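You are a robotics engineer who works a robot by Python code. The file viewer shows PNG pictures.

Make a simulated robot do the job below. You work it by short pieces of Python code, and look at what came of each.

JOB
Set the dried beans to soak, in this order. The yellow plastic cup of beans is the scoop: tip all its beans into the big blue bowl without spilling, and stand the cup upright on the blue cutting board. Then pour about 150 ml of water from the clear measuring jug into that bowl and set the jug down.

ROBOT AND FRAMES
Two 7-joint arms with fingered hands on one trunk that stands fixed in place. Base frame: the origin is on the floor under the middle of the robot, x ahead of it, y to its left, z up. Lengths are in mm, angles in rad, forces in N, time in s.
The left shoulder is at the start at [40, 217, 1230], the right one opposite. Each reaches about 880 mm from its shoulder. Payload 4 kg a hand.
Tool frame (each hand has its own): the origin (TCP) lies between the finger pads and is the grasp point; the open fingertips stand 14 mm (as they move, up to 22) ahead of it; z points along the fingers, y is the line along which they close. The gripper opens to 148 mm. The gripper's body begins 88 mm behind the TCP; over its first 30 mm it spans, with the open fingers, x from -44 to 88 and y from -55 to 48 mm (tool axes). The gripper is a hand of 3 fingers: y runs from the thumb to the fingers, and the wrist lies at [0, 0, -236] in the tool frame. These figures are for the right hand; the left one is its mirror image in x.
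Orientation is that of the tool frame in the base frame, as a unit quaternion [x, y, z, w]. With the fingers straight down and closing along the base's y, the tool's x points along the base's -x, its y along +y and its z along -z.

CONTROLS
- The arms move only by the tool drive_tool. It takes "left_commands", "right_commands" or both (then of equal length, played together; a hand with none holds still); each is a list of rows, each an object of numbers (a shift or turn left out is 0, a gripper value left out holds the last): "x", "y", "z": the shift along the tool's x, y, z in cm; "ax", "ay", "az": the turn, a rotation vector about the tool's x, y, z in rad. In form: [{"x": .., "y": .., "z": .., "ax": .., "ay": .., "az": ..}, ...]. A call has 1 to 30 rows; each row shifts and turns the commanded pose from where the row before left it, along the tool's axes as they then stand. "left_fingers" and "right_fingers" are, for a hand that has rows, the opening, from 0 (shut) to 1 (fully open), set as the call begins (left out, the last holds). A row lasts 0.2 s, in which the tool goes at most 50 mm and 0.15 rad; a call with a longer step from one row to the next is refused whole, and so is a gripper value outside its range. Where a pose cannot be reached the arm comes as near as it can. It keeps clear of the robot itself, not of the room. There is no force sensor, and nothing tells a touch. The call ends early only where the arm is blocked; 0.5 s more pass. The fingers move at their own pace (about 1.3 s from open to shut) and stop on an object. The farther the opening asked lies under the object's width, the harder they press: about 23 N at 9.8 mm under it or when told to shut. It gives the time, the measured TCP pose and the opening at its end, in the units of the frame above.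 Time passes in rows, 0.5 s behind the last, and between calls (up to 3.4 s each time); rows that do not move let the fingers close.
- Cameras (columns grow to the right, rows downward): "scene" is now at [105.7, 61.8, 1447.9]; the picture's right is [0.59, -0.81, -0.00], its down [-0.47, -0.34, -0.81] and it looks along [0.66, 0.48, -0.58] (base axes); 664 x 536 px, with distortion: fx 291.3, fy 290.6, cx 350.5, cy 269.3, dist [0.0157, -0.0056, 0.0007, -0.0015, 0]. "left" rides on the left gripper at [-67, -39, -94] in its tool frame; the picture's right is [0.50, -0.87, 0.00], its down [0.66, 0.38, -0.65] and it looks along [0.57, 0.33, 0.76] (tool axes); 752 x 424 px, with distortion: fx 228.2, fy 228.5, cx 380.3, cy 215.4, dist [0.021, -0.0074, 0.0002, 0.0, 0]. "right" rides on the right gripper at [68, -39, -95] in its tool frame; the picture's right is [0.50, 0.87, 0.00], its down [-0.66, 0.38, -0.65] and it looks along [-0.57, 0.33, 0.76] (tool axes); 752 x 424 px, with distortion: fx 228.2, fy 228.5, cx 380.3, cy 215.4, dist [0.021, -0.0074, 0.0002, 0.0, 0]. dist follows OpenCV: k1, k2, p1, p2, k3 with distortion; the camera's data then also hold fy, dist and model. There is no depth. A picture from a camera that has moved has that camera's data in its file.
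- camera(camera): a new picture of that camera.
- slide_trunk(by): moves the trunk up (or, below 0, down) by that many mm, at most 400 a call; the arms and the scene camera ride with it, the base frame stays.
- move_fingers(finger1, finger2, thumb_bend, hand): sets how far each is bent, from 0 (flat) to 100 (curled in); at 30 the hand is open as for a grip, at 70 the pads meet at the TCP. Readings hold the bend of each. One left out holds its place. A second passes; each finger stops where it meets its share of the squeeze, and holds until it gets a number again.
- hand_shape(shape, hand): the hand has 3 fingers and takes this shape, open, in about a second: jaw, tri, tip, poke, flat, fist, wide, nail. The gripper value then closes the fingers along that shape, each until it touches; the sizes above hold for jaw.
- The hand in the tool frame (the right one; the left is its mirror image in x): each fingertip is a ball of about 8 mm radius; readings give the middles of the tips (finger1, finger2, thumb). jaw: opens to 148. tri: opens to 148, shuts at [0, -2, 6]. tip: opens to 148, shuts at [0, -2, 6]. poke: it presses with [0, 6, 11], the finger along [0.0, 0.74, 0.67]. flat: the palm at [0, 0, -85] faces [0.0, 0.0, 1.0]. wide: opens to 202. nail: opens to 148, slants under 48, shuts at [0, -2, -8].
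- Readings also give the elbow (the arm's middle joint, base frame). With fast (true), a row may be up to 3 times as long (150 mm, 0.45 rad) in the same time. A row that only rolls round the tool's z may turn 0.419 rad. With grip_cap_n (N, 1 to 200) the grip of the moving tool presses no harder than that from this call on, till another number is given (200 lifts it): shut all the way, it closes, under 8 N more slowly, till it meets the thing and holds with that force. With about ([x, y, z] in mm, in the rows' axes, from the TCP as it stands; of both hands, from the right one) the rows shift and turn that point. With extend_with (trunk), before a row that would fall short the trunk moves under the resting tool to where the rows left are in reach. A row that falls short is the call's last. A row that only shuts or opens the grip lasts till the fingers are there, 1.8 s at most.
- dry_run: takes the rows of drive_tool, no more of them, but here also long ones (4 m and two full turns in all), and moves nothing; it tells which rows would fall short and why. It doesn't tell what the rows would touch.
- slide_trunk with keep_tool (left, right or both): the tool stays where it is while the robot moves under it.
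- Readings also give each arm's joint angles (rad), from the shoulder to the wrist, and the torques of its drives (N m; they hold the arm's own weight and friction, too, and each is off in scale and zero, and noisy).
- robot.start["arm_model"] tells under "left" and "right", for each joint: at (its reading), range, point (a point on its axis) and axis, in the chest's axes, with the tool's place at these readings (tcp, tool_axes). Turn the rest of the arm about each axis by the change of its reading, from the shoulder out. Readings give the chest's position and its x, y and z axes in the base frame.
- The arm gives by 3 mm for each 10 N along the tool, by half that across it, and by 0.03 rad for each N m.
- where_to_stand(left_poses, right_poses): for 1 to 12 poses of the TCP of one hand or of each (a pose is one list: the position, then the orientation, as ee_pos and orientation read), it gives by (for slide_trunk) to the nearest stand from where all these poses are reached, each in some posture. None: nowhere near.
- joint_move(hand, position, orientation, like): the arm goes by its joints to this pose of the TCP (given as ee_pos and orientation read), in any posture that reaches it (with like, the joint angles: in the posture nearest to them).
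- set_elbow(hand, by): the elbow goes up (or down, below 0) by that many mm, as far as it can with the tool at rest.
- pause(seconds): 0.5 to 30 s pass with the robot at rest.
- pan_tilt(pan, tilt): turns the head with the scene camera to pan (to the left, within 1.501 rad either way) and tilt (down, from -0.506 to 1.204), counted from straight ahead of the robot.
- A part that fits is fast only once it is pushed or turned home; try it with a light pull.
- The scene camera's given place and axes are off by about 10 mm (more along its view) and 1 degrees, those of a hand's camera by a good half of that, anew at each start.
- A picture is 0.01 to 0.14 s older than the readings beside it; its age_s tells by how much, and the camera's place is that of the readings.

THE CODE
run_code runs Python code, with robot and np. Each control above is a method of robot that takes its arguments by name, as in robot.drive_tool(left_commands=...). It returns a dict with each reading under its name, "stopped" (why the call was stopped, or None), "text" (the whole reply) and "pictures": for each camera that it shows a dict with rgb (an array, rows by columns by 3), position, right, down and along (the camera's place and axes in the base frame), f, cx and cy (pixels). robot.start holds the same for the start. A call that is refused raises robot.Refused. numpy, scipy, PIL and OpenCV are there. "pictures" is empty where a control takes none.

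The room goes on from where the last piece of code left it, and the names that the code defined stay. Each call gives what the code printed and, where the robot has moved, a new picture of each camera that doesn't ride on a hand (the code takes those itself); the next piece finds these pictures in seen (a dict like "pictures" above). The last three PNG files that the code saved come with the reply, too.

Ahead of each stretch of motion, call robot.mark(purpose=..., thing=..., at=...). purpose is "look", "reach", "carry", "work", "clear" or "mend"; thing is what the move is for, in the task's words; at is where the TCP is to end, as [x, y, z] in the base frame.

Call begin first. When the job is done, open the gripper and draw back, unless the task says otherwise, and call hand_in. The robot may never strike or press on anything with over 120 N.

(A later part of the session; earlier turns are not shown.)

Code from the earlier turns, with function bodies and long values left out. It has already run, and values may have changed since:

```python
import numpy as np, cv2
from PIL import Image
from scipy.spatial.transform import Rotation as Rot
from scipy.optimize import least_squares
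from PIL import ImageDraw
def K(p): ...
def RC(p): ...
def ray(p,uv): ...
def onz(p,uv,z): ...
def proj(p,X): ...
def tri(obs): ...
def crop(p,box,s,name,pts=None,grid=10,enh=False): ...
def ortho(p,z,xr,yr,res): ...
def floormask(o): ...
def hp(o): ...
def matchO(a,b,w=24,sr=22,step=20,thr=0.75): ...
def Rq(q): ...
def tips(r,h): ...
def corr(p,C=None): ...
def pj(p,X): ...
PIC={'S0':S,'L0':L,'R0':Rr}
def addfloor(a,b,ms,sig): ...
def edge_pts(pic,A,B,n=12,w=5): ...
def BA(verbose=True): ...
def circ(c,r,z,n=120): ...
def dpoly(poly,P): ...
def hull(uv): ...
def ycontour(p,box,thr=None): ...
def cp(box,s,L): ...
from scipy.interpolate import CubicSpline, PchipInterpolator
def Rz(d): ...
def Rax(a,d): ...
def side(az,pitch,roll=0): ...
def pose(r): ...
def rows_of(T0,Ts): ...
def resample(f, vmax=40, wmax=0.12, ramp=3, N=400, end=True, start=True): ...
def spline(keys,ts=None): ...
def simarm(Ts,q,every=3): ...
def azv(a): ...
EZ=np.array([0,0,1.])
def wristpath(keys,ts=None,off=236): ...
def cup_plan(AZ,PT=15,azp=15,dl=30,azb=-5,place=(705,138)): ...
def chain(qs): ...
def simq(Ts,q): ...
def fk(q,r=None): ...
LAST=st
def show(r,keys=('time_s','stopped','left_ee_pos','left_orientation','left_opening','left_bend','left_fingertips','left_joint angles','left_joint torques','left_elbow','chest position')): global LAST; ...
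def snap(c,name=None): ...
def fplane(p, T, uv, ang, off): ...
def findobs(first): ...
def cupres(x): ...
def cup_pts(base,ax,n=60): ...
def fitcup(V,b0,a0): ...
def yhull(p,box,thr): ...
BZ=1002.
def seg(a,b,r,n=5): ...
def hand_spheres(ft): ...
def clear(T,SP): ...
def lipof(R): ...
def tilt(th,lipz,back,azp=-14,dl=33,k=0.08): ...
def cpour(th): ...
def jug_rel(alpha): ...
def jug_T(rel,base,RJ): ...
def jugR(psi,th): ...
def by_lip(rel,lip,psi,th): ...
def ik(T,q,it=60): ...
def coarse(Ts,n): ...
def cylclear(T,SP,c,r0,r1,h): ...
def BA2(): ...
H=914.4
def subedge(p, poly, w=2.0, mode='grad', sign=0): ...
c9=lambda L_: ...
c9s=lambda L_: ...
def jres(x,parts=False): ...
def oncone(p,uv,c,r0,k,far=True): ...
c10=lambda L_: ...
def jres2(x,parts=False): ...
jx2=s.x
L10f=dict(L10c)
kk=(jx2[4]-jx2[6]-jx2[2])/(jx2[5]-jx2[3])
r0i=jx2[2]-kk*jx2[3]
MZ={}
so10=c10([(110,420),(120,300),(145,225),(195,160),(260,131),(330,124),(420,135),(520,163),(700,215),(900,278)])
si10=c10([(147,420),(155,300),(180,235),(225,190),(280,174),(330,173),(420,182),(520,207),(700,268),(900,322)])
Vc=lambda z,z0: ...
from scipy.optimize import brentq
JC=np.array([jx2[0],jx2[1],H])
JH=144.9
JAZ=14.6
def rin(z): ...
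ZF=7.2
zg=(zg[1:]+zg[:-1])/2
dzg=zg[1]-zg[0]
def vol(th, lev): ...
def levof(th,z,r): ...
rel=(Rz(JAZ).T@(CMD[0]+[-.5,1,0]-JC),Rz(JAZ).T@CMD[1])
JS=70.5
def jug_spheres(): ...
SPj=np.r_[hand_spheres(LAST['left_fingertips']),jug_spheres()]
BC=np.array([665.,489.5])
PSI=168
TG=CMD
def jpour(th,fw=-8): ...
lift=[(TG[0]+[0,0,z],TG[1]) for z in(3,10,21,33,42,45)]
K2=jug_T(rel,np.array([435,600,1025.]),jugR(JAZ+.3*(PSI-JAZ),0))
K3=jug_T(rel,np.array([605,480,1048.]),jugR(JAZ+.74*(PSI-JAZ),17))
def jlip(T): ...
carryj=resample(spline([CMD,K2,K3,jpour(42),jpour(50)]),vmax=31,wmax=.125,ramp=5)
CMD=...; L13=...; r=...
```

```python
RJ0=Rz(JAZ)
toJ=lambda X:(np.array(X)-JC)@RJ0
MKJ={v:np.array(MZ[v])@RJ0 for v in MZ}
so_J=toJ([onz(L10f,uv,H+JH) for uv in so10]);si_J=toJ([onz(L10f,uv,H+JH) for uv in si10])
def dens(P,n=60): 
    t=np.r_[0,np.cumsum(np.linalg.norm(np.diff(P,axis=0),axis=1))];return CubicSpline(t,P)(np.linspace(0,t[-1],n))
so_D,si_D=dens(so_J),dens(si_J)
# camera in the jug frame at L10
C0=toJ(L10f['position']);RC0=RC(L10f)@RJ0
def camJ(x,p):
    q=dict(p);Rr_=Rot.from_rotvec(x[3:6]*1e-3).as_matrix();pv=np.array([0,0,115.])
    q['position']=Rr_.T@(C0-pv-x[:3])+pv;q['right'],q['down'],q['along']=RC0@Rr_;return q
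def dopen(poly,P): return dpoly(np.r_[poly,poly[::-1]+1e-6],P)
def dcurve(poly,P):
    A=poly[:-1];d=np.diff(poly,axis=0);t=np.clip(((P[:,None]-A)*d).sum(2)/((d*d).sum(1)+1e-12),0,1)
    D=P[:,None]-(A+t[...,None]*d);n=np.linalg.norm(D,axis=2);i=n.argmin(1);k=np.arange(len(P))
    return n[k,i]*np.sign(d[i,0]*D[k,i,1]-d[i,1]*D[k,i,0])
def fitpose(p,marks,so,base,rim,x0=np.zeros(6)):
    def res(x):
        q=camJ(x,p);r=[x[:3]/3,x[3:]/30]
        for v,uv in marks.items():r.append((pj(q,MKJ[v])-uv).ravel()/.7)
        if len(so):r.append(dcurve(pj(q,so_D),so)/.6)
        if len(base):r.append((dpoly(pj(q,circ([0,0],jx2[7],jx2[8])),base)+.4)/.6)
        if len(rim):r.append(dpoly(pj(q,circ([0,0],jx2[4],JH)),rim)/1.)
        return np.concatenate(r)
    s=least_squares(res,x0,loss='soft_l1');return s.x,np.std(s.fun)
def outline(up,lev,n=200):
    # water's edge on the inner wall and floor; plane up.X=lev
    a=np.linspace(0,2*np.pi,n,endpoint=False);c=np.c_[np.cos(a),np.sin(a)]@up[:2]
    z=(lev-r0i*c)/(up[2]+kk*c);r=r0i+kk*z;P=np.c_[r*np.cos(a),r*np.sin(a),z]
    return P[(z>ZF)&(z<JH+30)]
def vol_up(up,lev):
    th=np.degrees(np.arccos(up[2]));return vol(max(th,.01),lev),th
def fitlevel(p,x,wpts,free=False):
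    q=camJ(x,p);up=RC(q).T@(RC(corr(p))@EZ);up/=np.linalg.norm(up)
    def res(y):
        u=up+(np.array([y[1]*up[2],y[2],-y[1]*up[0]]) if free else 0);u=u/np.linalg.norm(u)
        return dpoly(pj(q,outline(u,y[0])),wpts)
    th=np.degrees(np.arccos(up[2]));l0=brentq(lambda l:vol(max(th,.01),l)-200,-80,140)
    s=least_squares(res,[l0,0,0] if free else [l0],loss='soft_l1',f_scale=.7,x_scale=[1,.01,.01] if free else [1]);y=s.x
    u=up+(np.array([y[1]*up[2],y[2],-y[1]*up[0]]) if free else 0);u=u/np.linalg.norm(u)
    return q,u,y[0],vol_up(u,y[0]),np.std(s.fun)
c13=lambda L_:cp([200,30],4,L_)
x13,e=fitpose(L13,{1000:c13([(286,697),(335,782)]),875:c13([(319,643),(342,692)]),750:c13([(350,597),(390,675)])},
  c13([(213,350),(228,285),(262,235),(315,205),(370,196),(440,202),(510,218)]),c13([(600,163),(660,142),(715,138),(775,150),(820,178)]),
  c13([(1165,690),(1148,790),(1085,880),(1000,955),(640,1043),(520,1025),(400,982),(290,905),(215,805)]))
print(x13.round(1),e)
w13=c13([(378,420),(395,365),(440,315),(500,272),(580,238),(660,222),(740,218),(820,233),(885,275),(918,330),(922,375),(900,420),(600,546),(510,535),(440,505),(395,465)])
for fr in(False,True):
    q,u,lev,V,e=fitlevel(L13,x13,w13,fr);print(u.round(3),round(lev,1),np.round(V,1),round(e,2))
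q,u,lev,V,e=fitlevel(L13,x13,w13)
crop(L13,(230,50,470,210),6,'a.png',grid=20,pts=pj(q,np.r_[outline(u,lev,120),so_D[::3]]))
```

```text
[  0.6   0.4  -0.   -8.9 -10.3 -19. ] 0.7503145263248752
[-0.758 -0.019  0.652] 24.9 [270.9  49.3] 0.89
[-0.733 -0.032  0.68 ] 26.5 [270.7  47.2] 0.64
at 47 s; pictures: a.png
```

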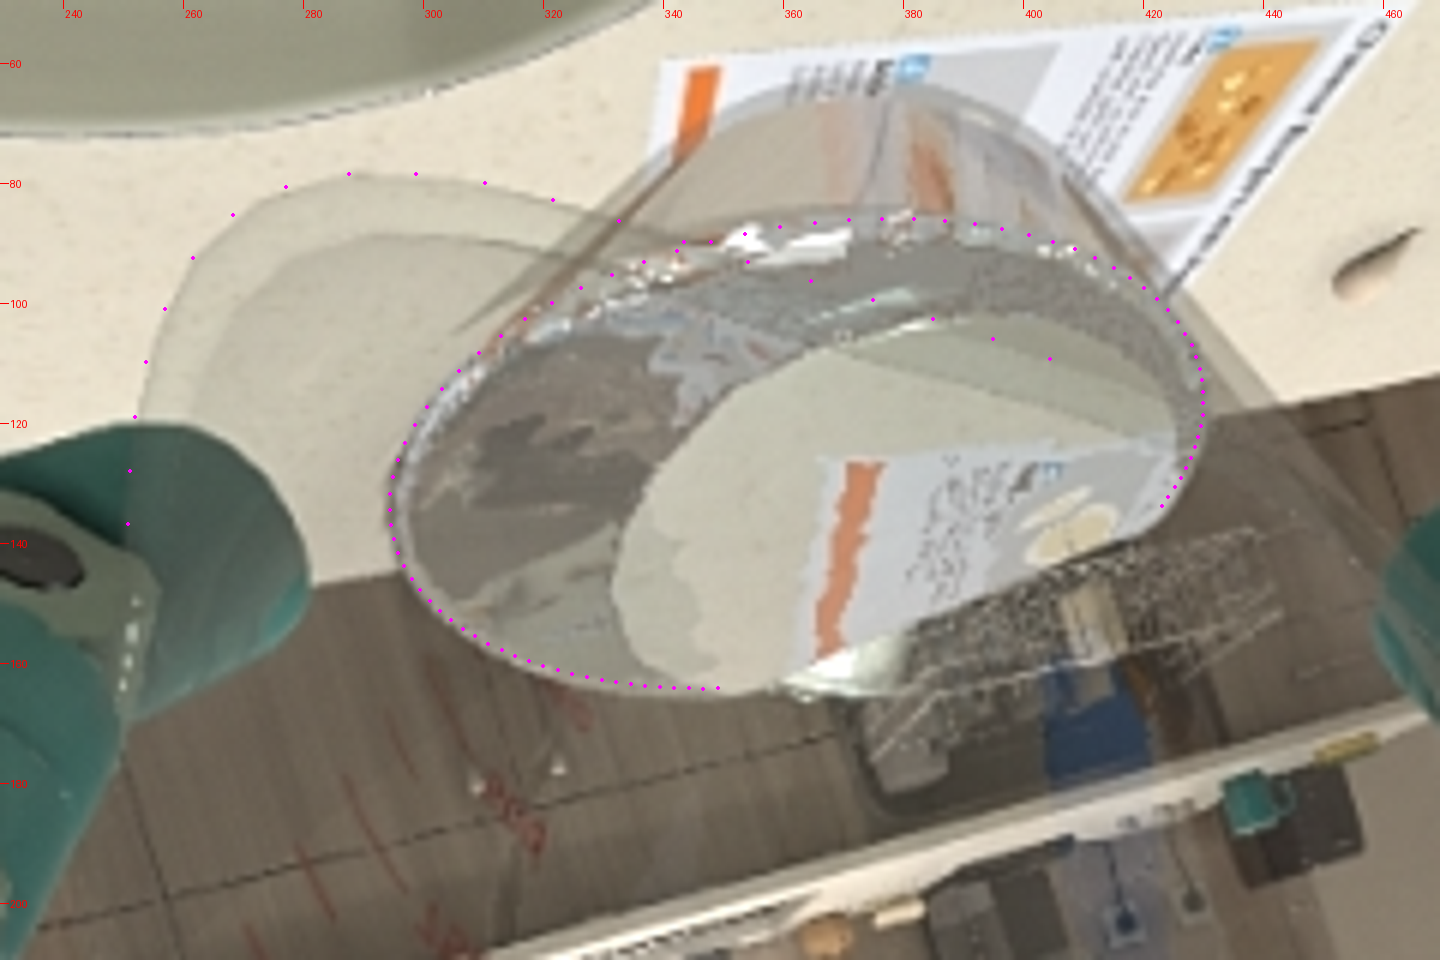

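```python
def look(n,r):
    Lx=snap('left','L%d'%n);Sx=snap('scene','S%d'%n);Rx=snap('right','R%d'%n)
    crop(Lx,(200,0,470,210),5,'a.png',grid=20,enh=True)
    im=Image.new('RGB',(1500,800))
    im.paste(crop(Sx,(290,215,410,335),6,None),(0,0));im.paste(crop(Rx,(380,205,500,325),6,None),(750,0));im.save('c.png')
    return Lx,Sx,Rx
pp=[jpour(t) for t in(50.7,52,53.5,55,56.3,57.5,58.5,59.4,60.2,61,61.6,62)]
robot.mark(purpose='work',thing='pour about 150 ml of water into the big blue bowl',at=jpour(68)[0].round(0).tolist())
r=robot.drive_tool(left_commands=rows_of(CMD,pp));show(r);CMD=pp[-1];T14=pose(r);print(CMD[0],jlip(T14))
L14,S14,R14=look(14,r)
```

```text
time_s 49.5
stopped None
left_ee_pos [725.7, 476.4, 1108.6]
left_orientation [0.857, -0.041, 0.508, 0.081]
left_opening 109.7
left_bend [39.0, 42.0, 41.0]
left_fingertips [[-57.9, 33.1, 6.5], [52.5, 29.6, 5.7], [-0.5, -61.0, 6.1]]
left_joint angles [0.787, 0.756, -0.222, 1.173, -2.313, 1.042, 0.995]
left_joint torques [25.31, 8.76, 5.66, 8.55, 0.73, -0.73, -0.03]
left_elbow [251.0, 463.4, 1153.0]
chest position [6.4, 2.6, 1320.2]
[ 726.74524549  475.54628124 1108.32135623] (array([ 672.,  489., 1058.]), 61.89)
at 50 s; pictures: scene, a.png, c.png
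```

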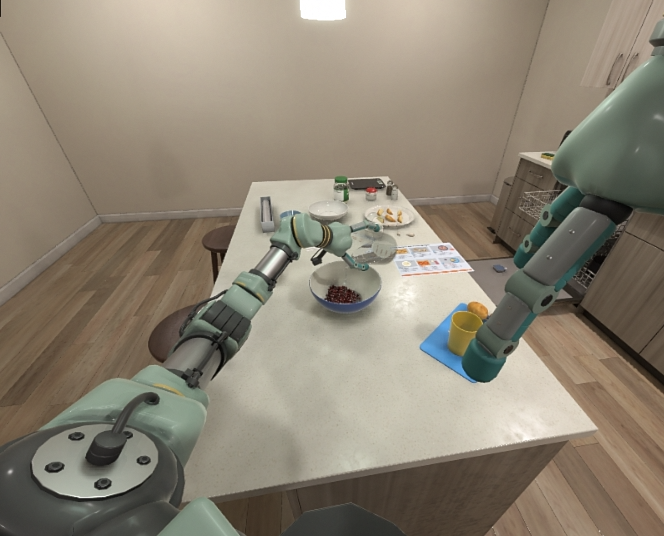

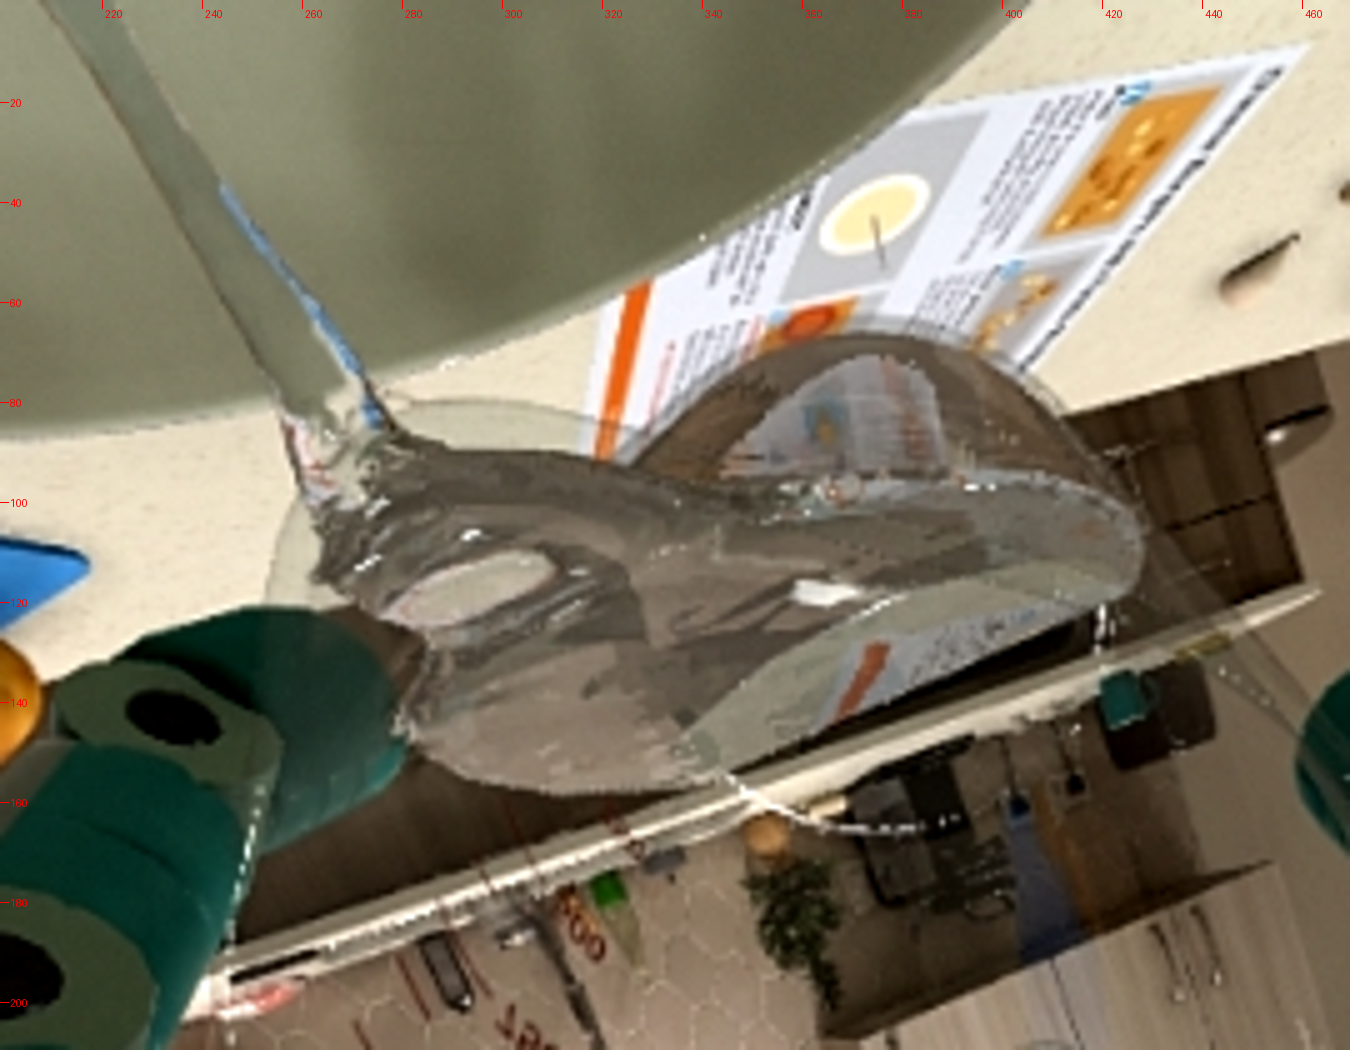

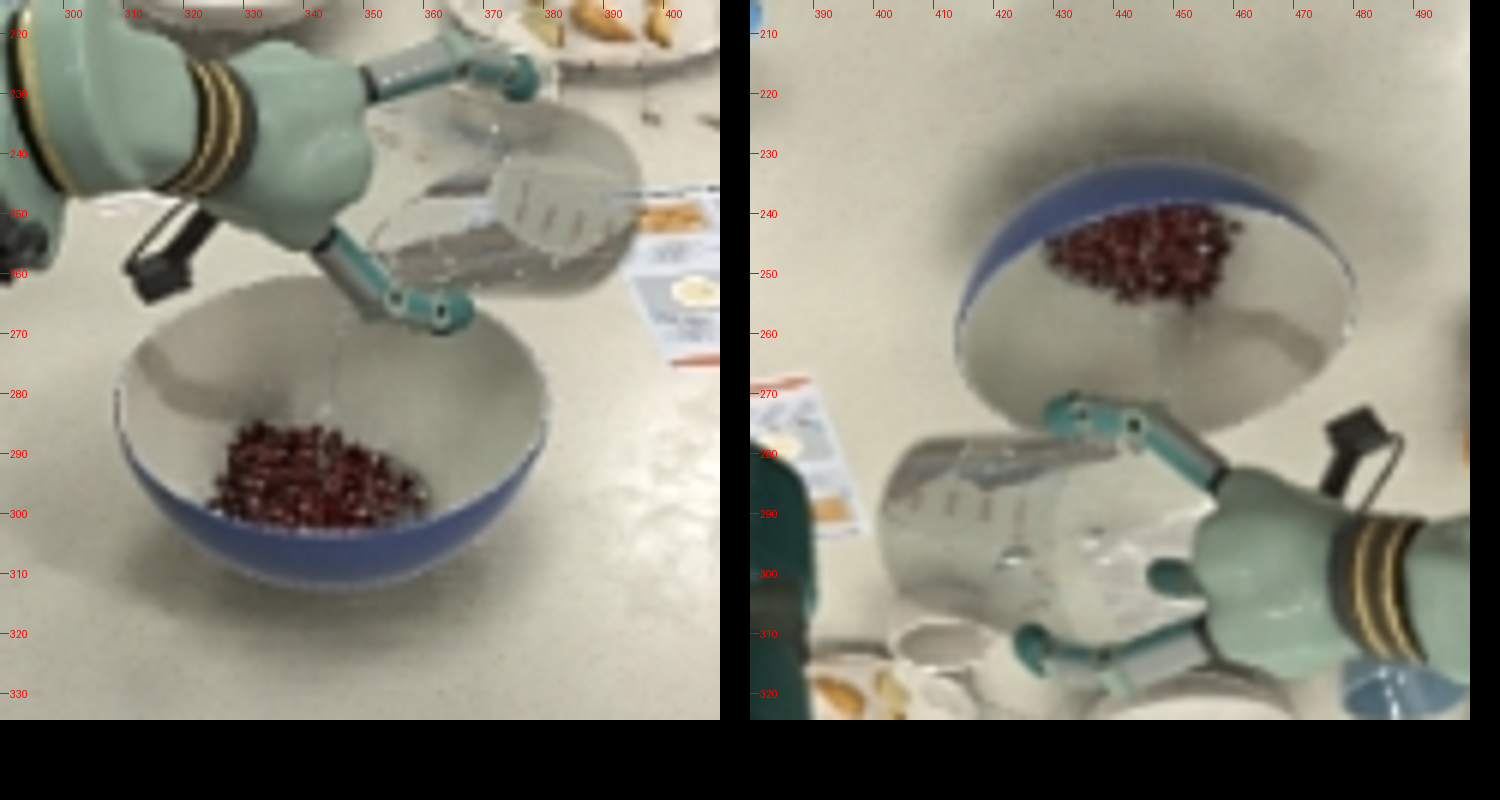

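```python
rr_=robot.camera(camera='left');print({k:v for k,v in rr_.items() if k in('time_s','text')})
L15,S15,R15=look(15,LAST)
c14=lambda L_:cp([200,0],5,L_)
def chord(q,u,lev,zf=ZF):
    # line where the surface meets the floor
    h=np.hypot(u[0],u[1]);e=u[:2]/h;d=(lev-u[2]*zf)/h;w=np.sqrt(max(rin(zf)**2-d*d,0));t=np.linspace(-w,w,15)
    return np.c_[d*e[0]-t*e[1],d*e[1]+t*e[0],np.full(15,zf)]
def lev_for(u,V): th=np.degrees(np.arccos(u[2]));return brentq(lambda l:vol(max(th,.01),l)-V,-80,140)
def overlay(p,x,Vs,name,box=(240,60,450,190),s=7):
    q=camJ(x,p);u=RC(q).T@(RC(corr(p))@EZ);u/=np.linalg.norm(u)
    im=crop(p,box,s,None,grid=10,enh=True);d=ImageDraw.Draw(im)
    for V,col in zip(Vs,[(255,0,255),(0,255,0),(0,200,255),(255,255,0)]):
        l=lev_for(u,V);P=np.r_[outline(u,l,120),chord(q,u,l)]
        for a,b in pj(q,P[P[:,2]<118]):
            X=(a-box[0]+.5)*s;Y=(b-box[1]+.5)*s;d.ellipse([X-1.3,Y-1.3,X+1.3,Y+1.3],fill=col)
    im.save(name);print('tilt',np.degrees(np.arccos(u[2])))
overlay(L15,x13,[270,220,170],'b.png')
```

```text
{'text': 'taken'}
tilt 61.28299219312625
at 54 s; pictures: a.png, c.png, b.png
```

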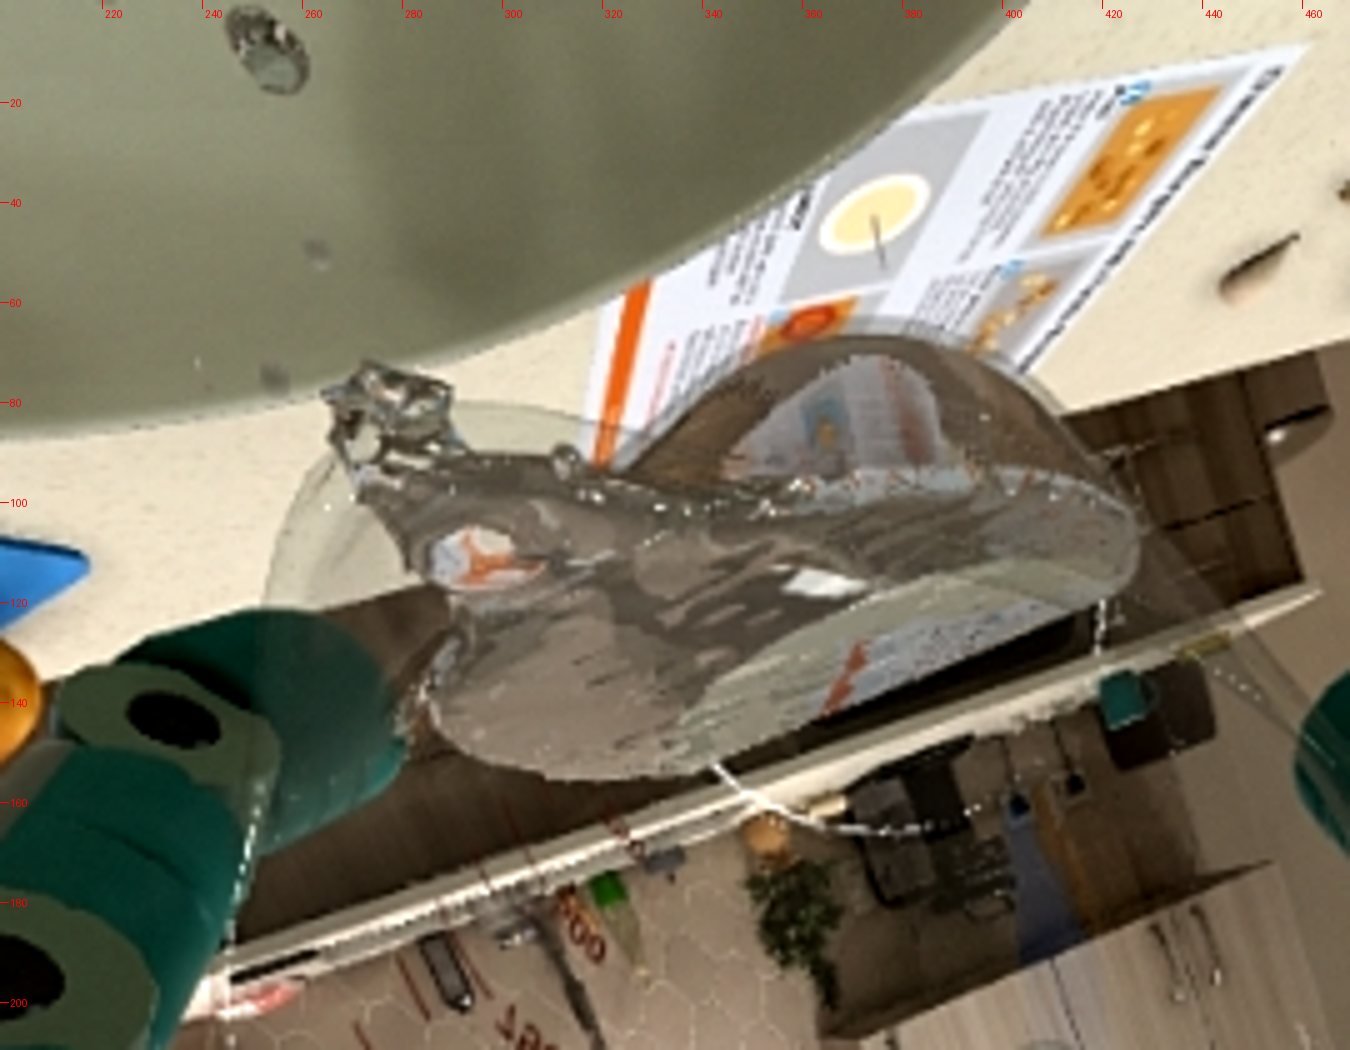

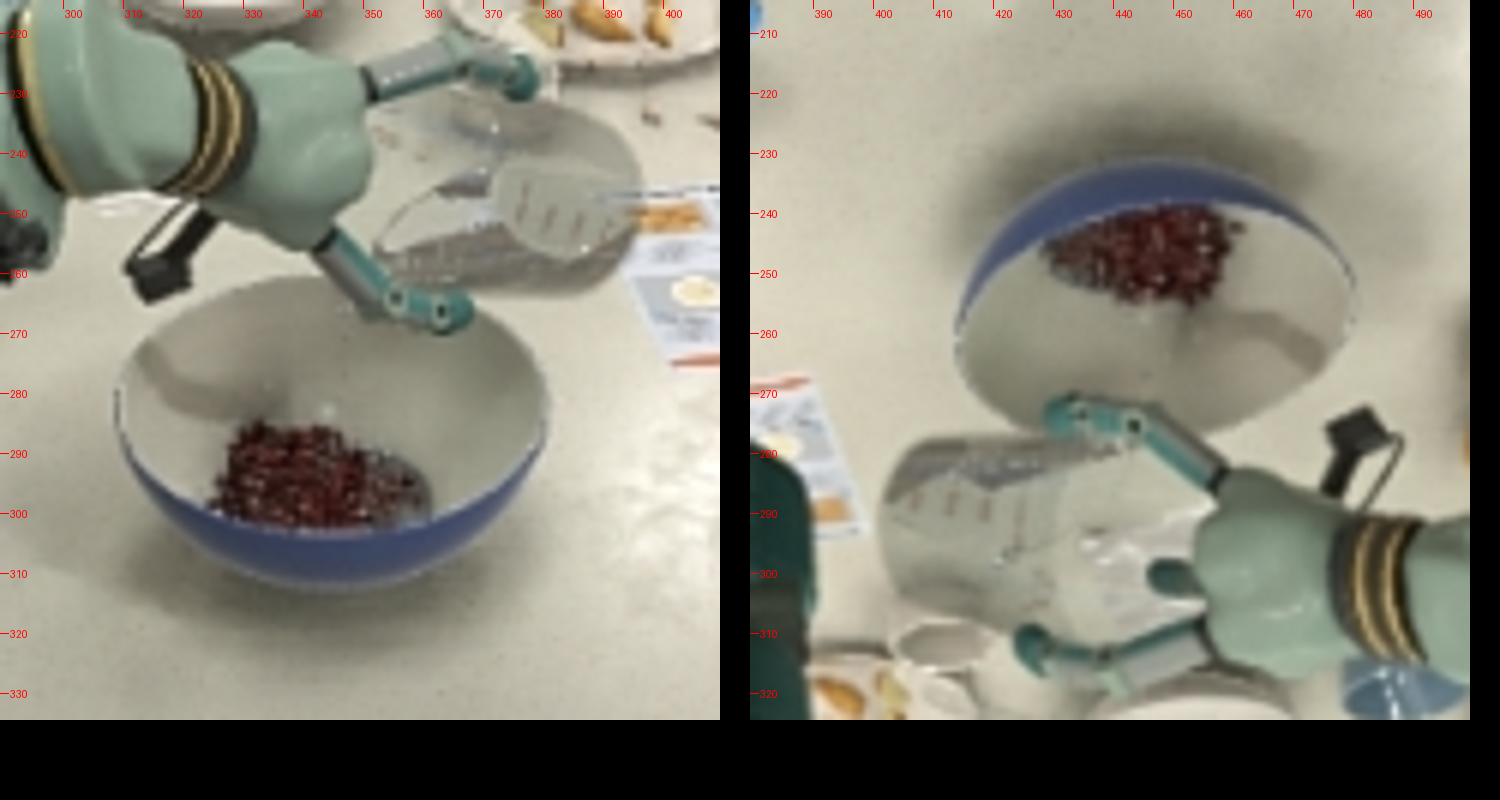

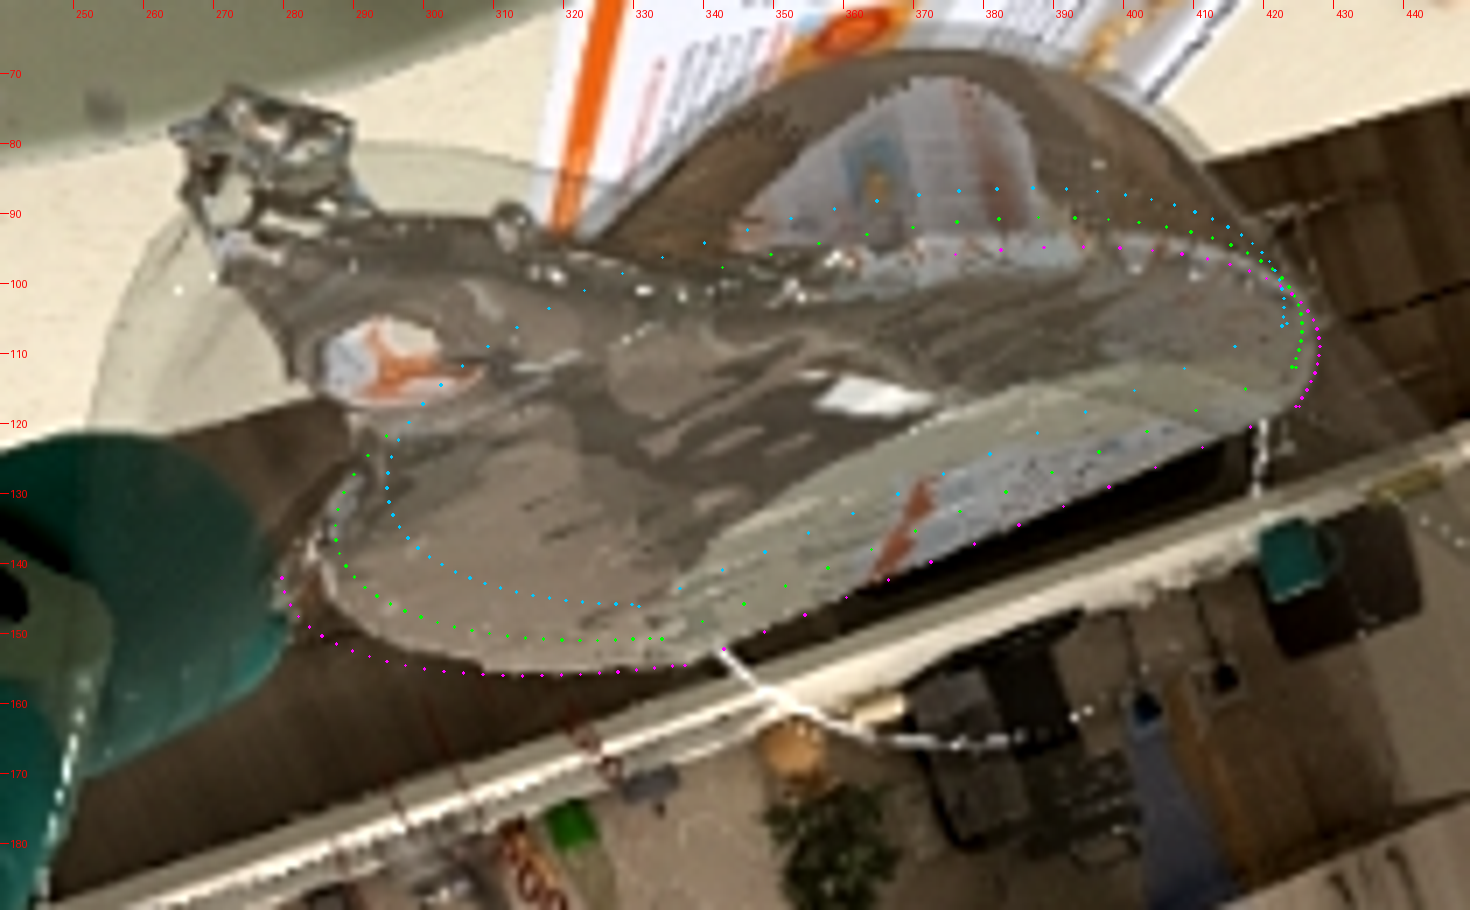

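```python
c7=lambda L_:cp([240,60],7,L_)
W={ 'L13':(w13,c13([(680,520),(760,488),(850,448)])),
 'L14':(c14([(420,745),(470,775),(540,791),(600,794),(660,790),(1143,560),(1135,515),(1090,487),(1030,472),(960,467)]),c14([(760,757),(850,718),(950,672),(1050,625)])),
 'L15':(c7([(320,580),(350,620),(420,655),(500,672),(580,675),(660,668),(1315,350),(1300,305),(1240,262),(1160,237),(1080,230)]),c7([(780,620),(870,582),(960,545),(1060,500),(1160,455),(1230,428)]))}
def fitV(p,x,wp,ch,zf=ZF,dth=0,dr=0):
    q=camJ(x,p);u=RC(q).T@(RC(corr(p))@EZ);u=Rax([0,1,0],-dth)@Rax([1,0,0],dr)@u/np.linalg.norm(u)
    fw=lambda l:dpoly(pj(q,outline(u,l[0])),wp);fc=lambda l:dcurve(pj(q,chord(q,u,l[0],zf)),ch)
    l0=[lev_for(u,200)]
    out=[]
    for f in(fw,fc,lambda l:np.r_[fw(l),fc(l)]):
        s=least_squares(f,l0,loss='soft_l1');out.append((round(vol_up(u,s.x[0])[0],1),round(float(np.std(s.fun)),2)))
    return out,round(vol_up(u,0)[1],2),round(s.x[0],1),s.fun
for n in W: print(n,fitV(PIC[n],x13,*W[n])[:3])
def rr2(y): return np.concatenate([fitV(PIC[n],x13,*W[n],zf=y[0],dth=y[1],dr=y[2])[3] for n in W])
s=least_squares(rr2,[ZF,0,0],diff_step=None,x_scale=1,loss='soft_l1',jac='3-point',max_nfev=8) if False else None
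for zf in(3,5,7.2):
  for dth in(0,-1,-2):
    print(zf,dth,[fitV(PIC[n],x13,*W[n],zf=zf,dth=dth,dr=.5)[0] for n in W])
overlay(L13,x13,[290,270,250],'b.png')
```

```text
L13 ([(np.float64(270.8), 0.89), (np.float64(294.4), 0.35), (np.float64(279.6), 1.16)], np.float64(49.34), np.float64(25.7))
L14 ([(np.float64(273.0), 0.95), (np.float64(285.0), 0.75), (np.float64(276.8), 1.08)], np.float64(61.28), np.float64(14.1))
L15 ([(np.float64(251.5), 1.05), (np.float64(260.3), 0.23), (np.float64(256.0), 1.0)], np.float64(61.28), np.float64(12.3))
3 0 [[(np.float64(268.6), 0.86), (np.float64(281.1), 0.25), (np.float64(274.4), 0.95)], [(np.float64(271.6), 0.89), (np.float64(278.3), 0.64), (np.float64(273.8), 0.96)], [(np.float64(250.4), 1.05), (np.float64(253.7), 0.17), (np.float64(252.1), 0.88)]]
3 -1 [[(np.float64(272.0), 0.68), (np.float64(269.2), 0.25), (np.float64(270.7), 0.66)], [(np.float64(277.3), 0.55), (np.float64(264.1), 0.64), (np.float64(274.1), 0.95)], [(np.float64(254.9), 0.45), (np.float64(240.8), 0.17), (np.float64(250.6), 0.77)]]
3 -2 [[(np.float64(273.2), 0.63), (np.float64(412.1), 0.0), (np.float64(266.6), 0.83)], [(np.float64(281.5), 0.62), (np.float64(251.0), 0.63), (np.float64(274.2), 1.54)], [(np.float64(259.6), 0.35), (np.float64(228.8), 0.17), (np.float64(252.0), 1.43)]]
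5 0 [[(np.float64(268.6), 0.86), (np.float64(287.6), 0.25), (np.float64(276.7), 1.06)], [(np.float64(271.6), 0.89), (np.float64(281.5), 0.64), (np.float64(274.9), 0.99)], [(np.float64(250.4), 1.05), (np.float64(257.0), 0.17), (np.float64(253.8), 0.94)]]
5 -1 [[(np.float64(272.0), 0.68), (np.float64(275.9), 0.25), (np.float64(273.8), 0.68)], [(np.float64(277.3), 0.55), (np.float64(267.7), 0.64), (np.float64(275.0), 0.85)], [(np.float64(254.9), 0.45), (np.float64(244.4), 0.17), (np.float64(251.4), 0.63)]]
5 -2 [[(np.float64(273.2), 0.63), (np.float64(264.8), 0.24), (np.float64(269.2), 0.68)], [(np.float64(281.5), 0.62), (np.float64(254.8), 0.63), (np.float64(274.5), 1.39)], [(np.float64(259.6), 0.35), (np.float64(232.7), 0.17), (np.float64(252.2), 1.26)]]
7.2 0 [[(np.float64(268.6), 0.86), (np.float64(294.8), 0.25), (np.float64(278.3), 1.19)], [(np.float64(271.6), 0.89), (np.float64(285.1), 0.64), (np.float64(276.0), 1.04)], [(np.float64(250.4), 1.05), (np.float64(260.7), 0.17), (np.float64(255.7), 1.03)]]
7.2 -1 [[(np.float64(272.0), 0.68), (np.float64(283.4), 0.25), (np.float64(277.0), 0.78)], [(np.float64(277.3), 0.55), (np.float64(271.6), 0.64), (np.float64(275.9), 0.75)], [(np.float64(254.9), 0.45), (np.float64(248.4), 0.17), (np.float64(252.5), 0.49)]]
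7.2 -2 [[(np.float64(273.2), 0.63), (np.float64(272.5), 0.24), (np.float64(272.9), 0.6)], [(np.float64(281.5), 0.62), (np.float64(259.1), 0.63), (np.float64(275.0), 1.24)], [(np.float64(259.6), 0.35), (np.float64(236.9), 0.17), (np.float64(252.6), 1.08)]]
tilt 49.34400086498825
at 54 s; pictures: b.png
```

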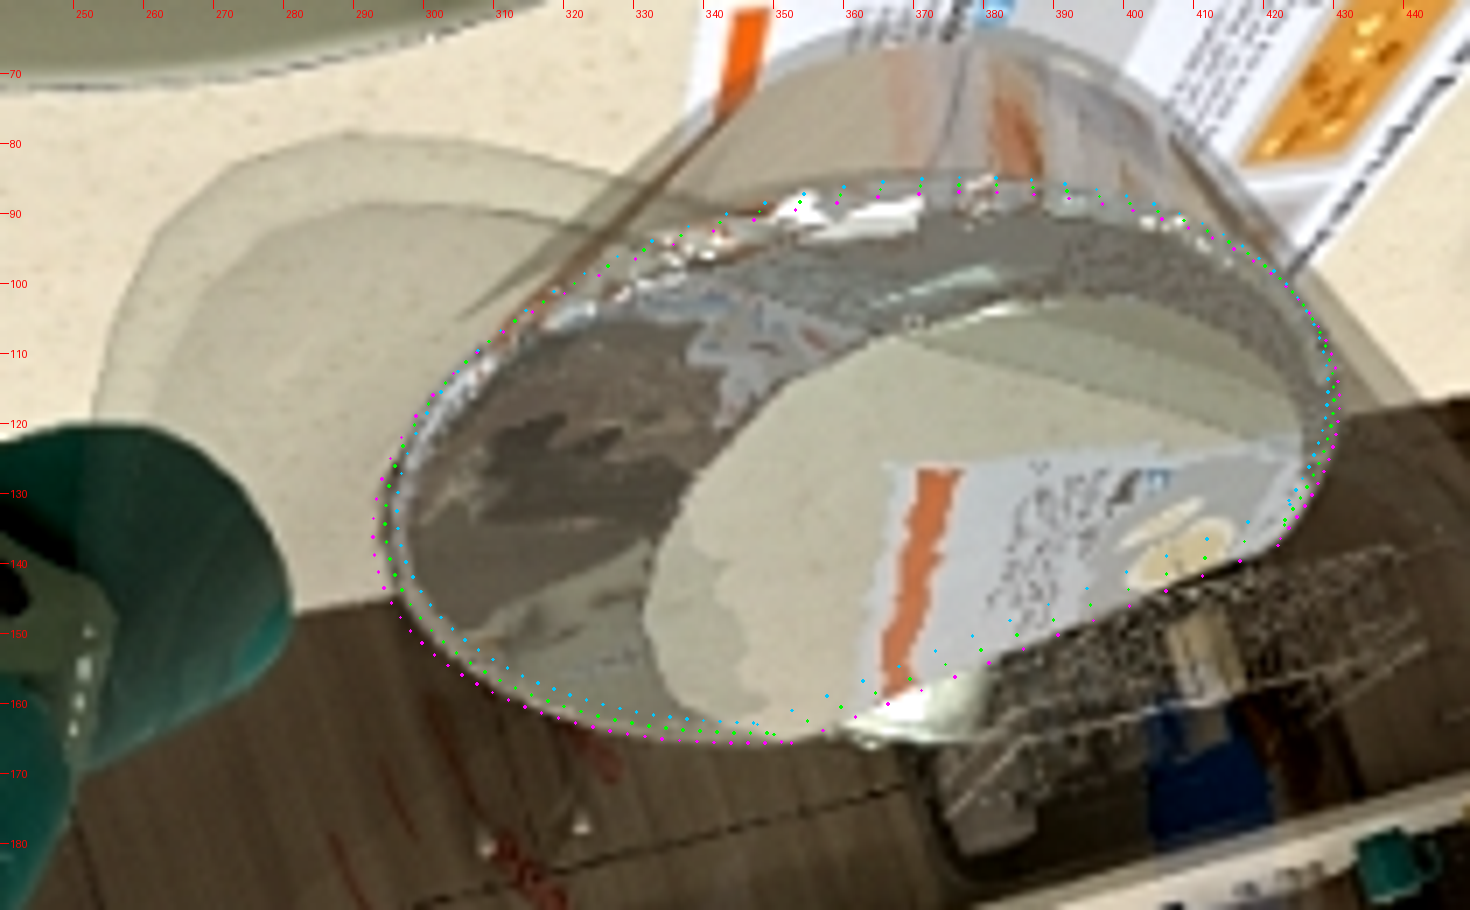

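```python
pp=[jpour(t) for t in(62.4,63,63.7,64.4,65.1,65.8,66.4,67,67.5,67.8,68)]
r=robot.drive_tool(left_commands=rows_of(CMD,pp));show(r);CMD=pp[-1];T16=pose(r);print(CMD[0],jlip(T16))
L16,S16,R16=look(16,r)
```

```text
time_s 60.0
stopped None
left_ee_pos [721.3, 476.8, 1104.1]
left_orientation [0.829, -0.039, 0.551, 0.089]
left_opening 109.8
left_bend [38.0, 42.0, 41.0]
left_fingertips [[-57.9, 33.1, 6.5], [52.5, 29.6, 5.7], [-0.1, -59.5, 6.3]]
left_joint angles [0.693, 0.733, -0.129, 1.204, -2.224, 0.93, 0.939]
left_joint torques [23.51, 9.61, 4.93, 8.28, 0.6, -0.62, -0.01]
left_elbow [238.5, 459.0, 1125.9]
chest position [6.1, 2.6, 1320.2]
[ 721.30387166  476.70288095 1103.02581198] (array([ 673.,  488., 1048.]), 67.84)
at 61 s; pictures: scene, a.png, c.png
```

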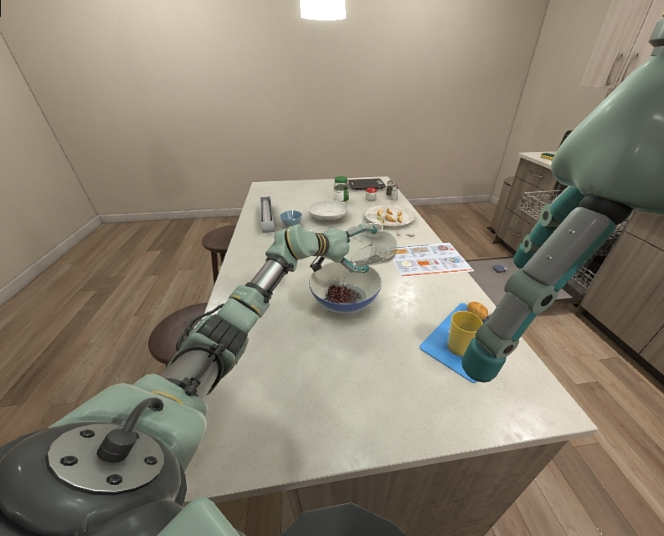

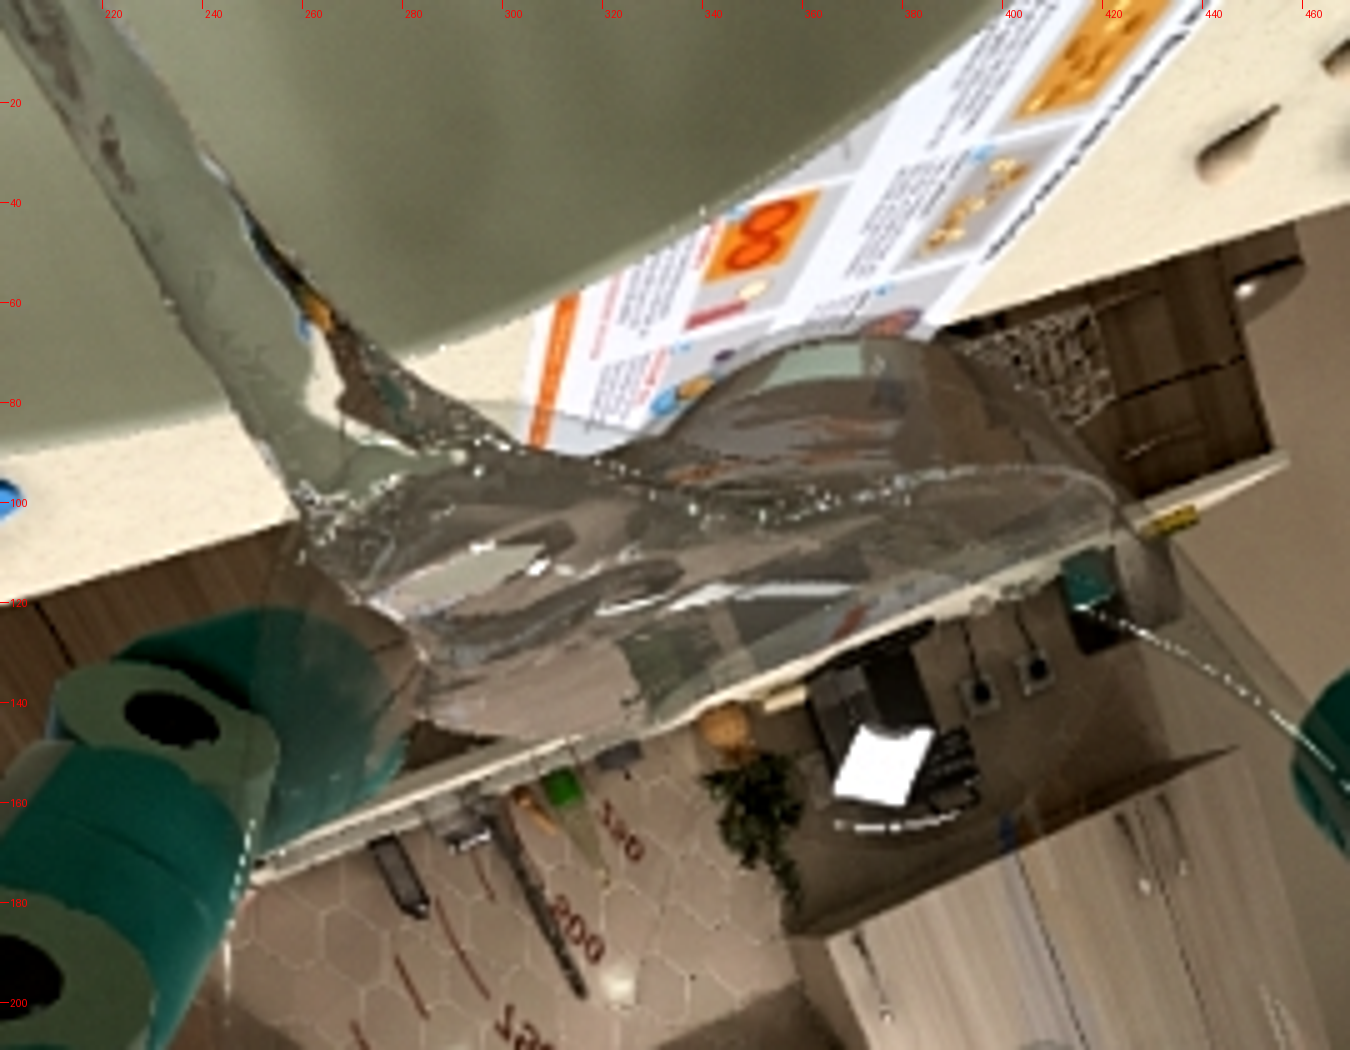

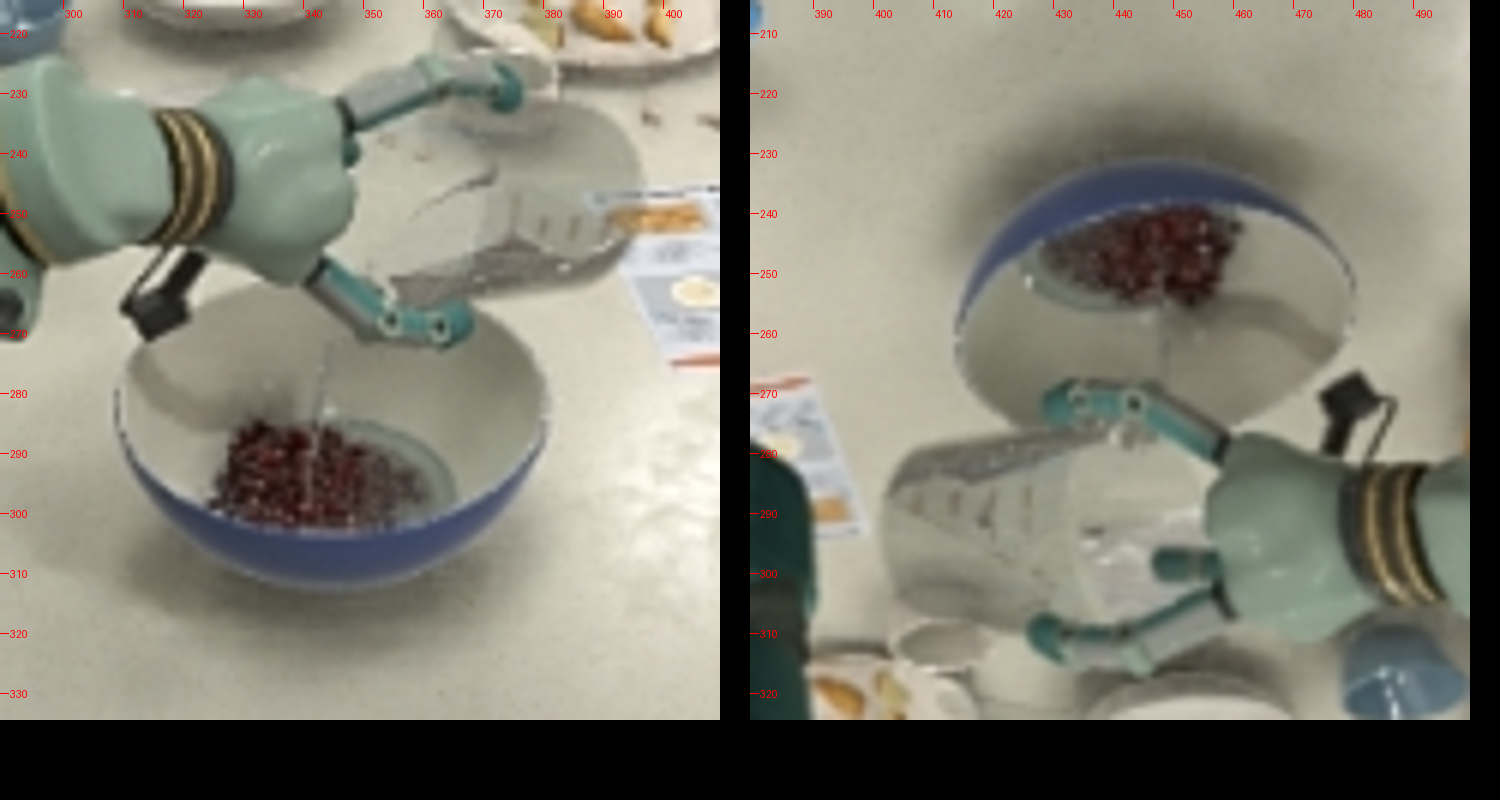

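```python
L17,S17,R17=look(17,LAST)
overlay(L17,x13,[190,160,130],'b.png')
```

```text
tilt 67.21047800035873
at 64 s; pictures: a.png, c.png, b.png
```

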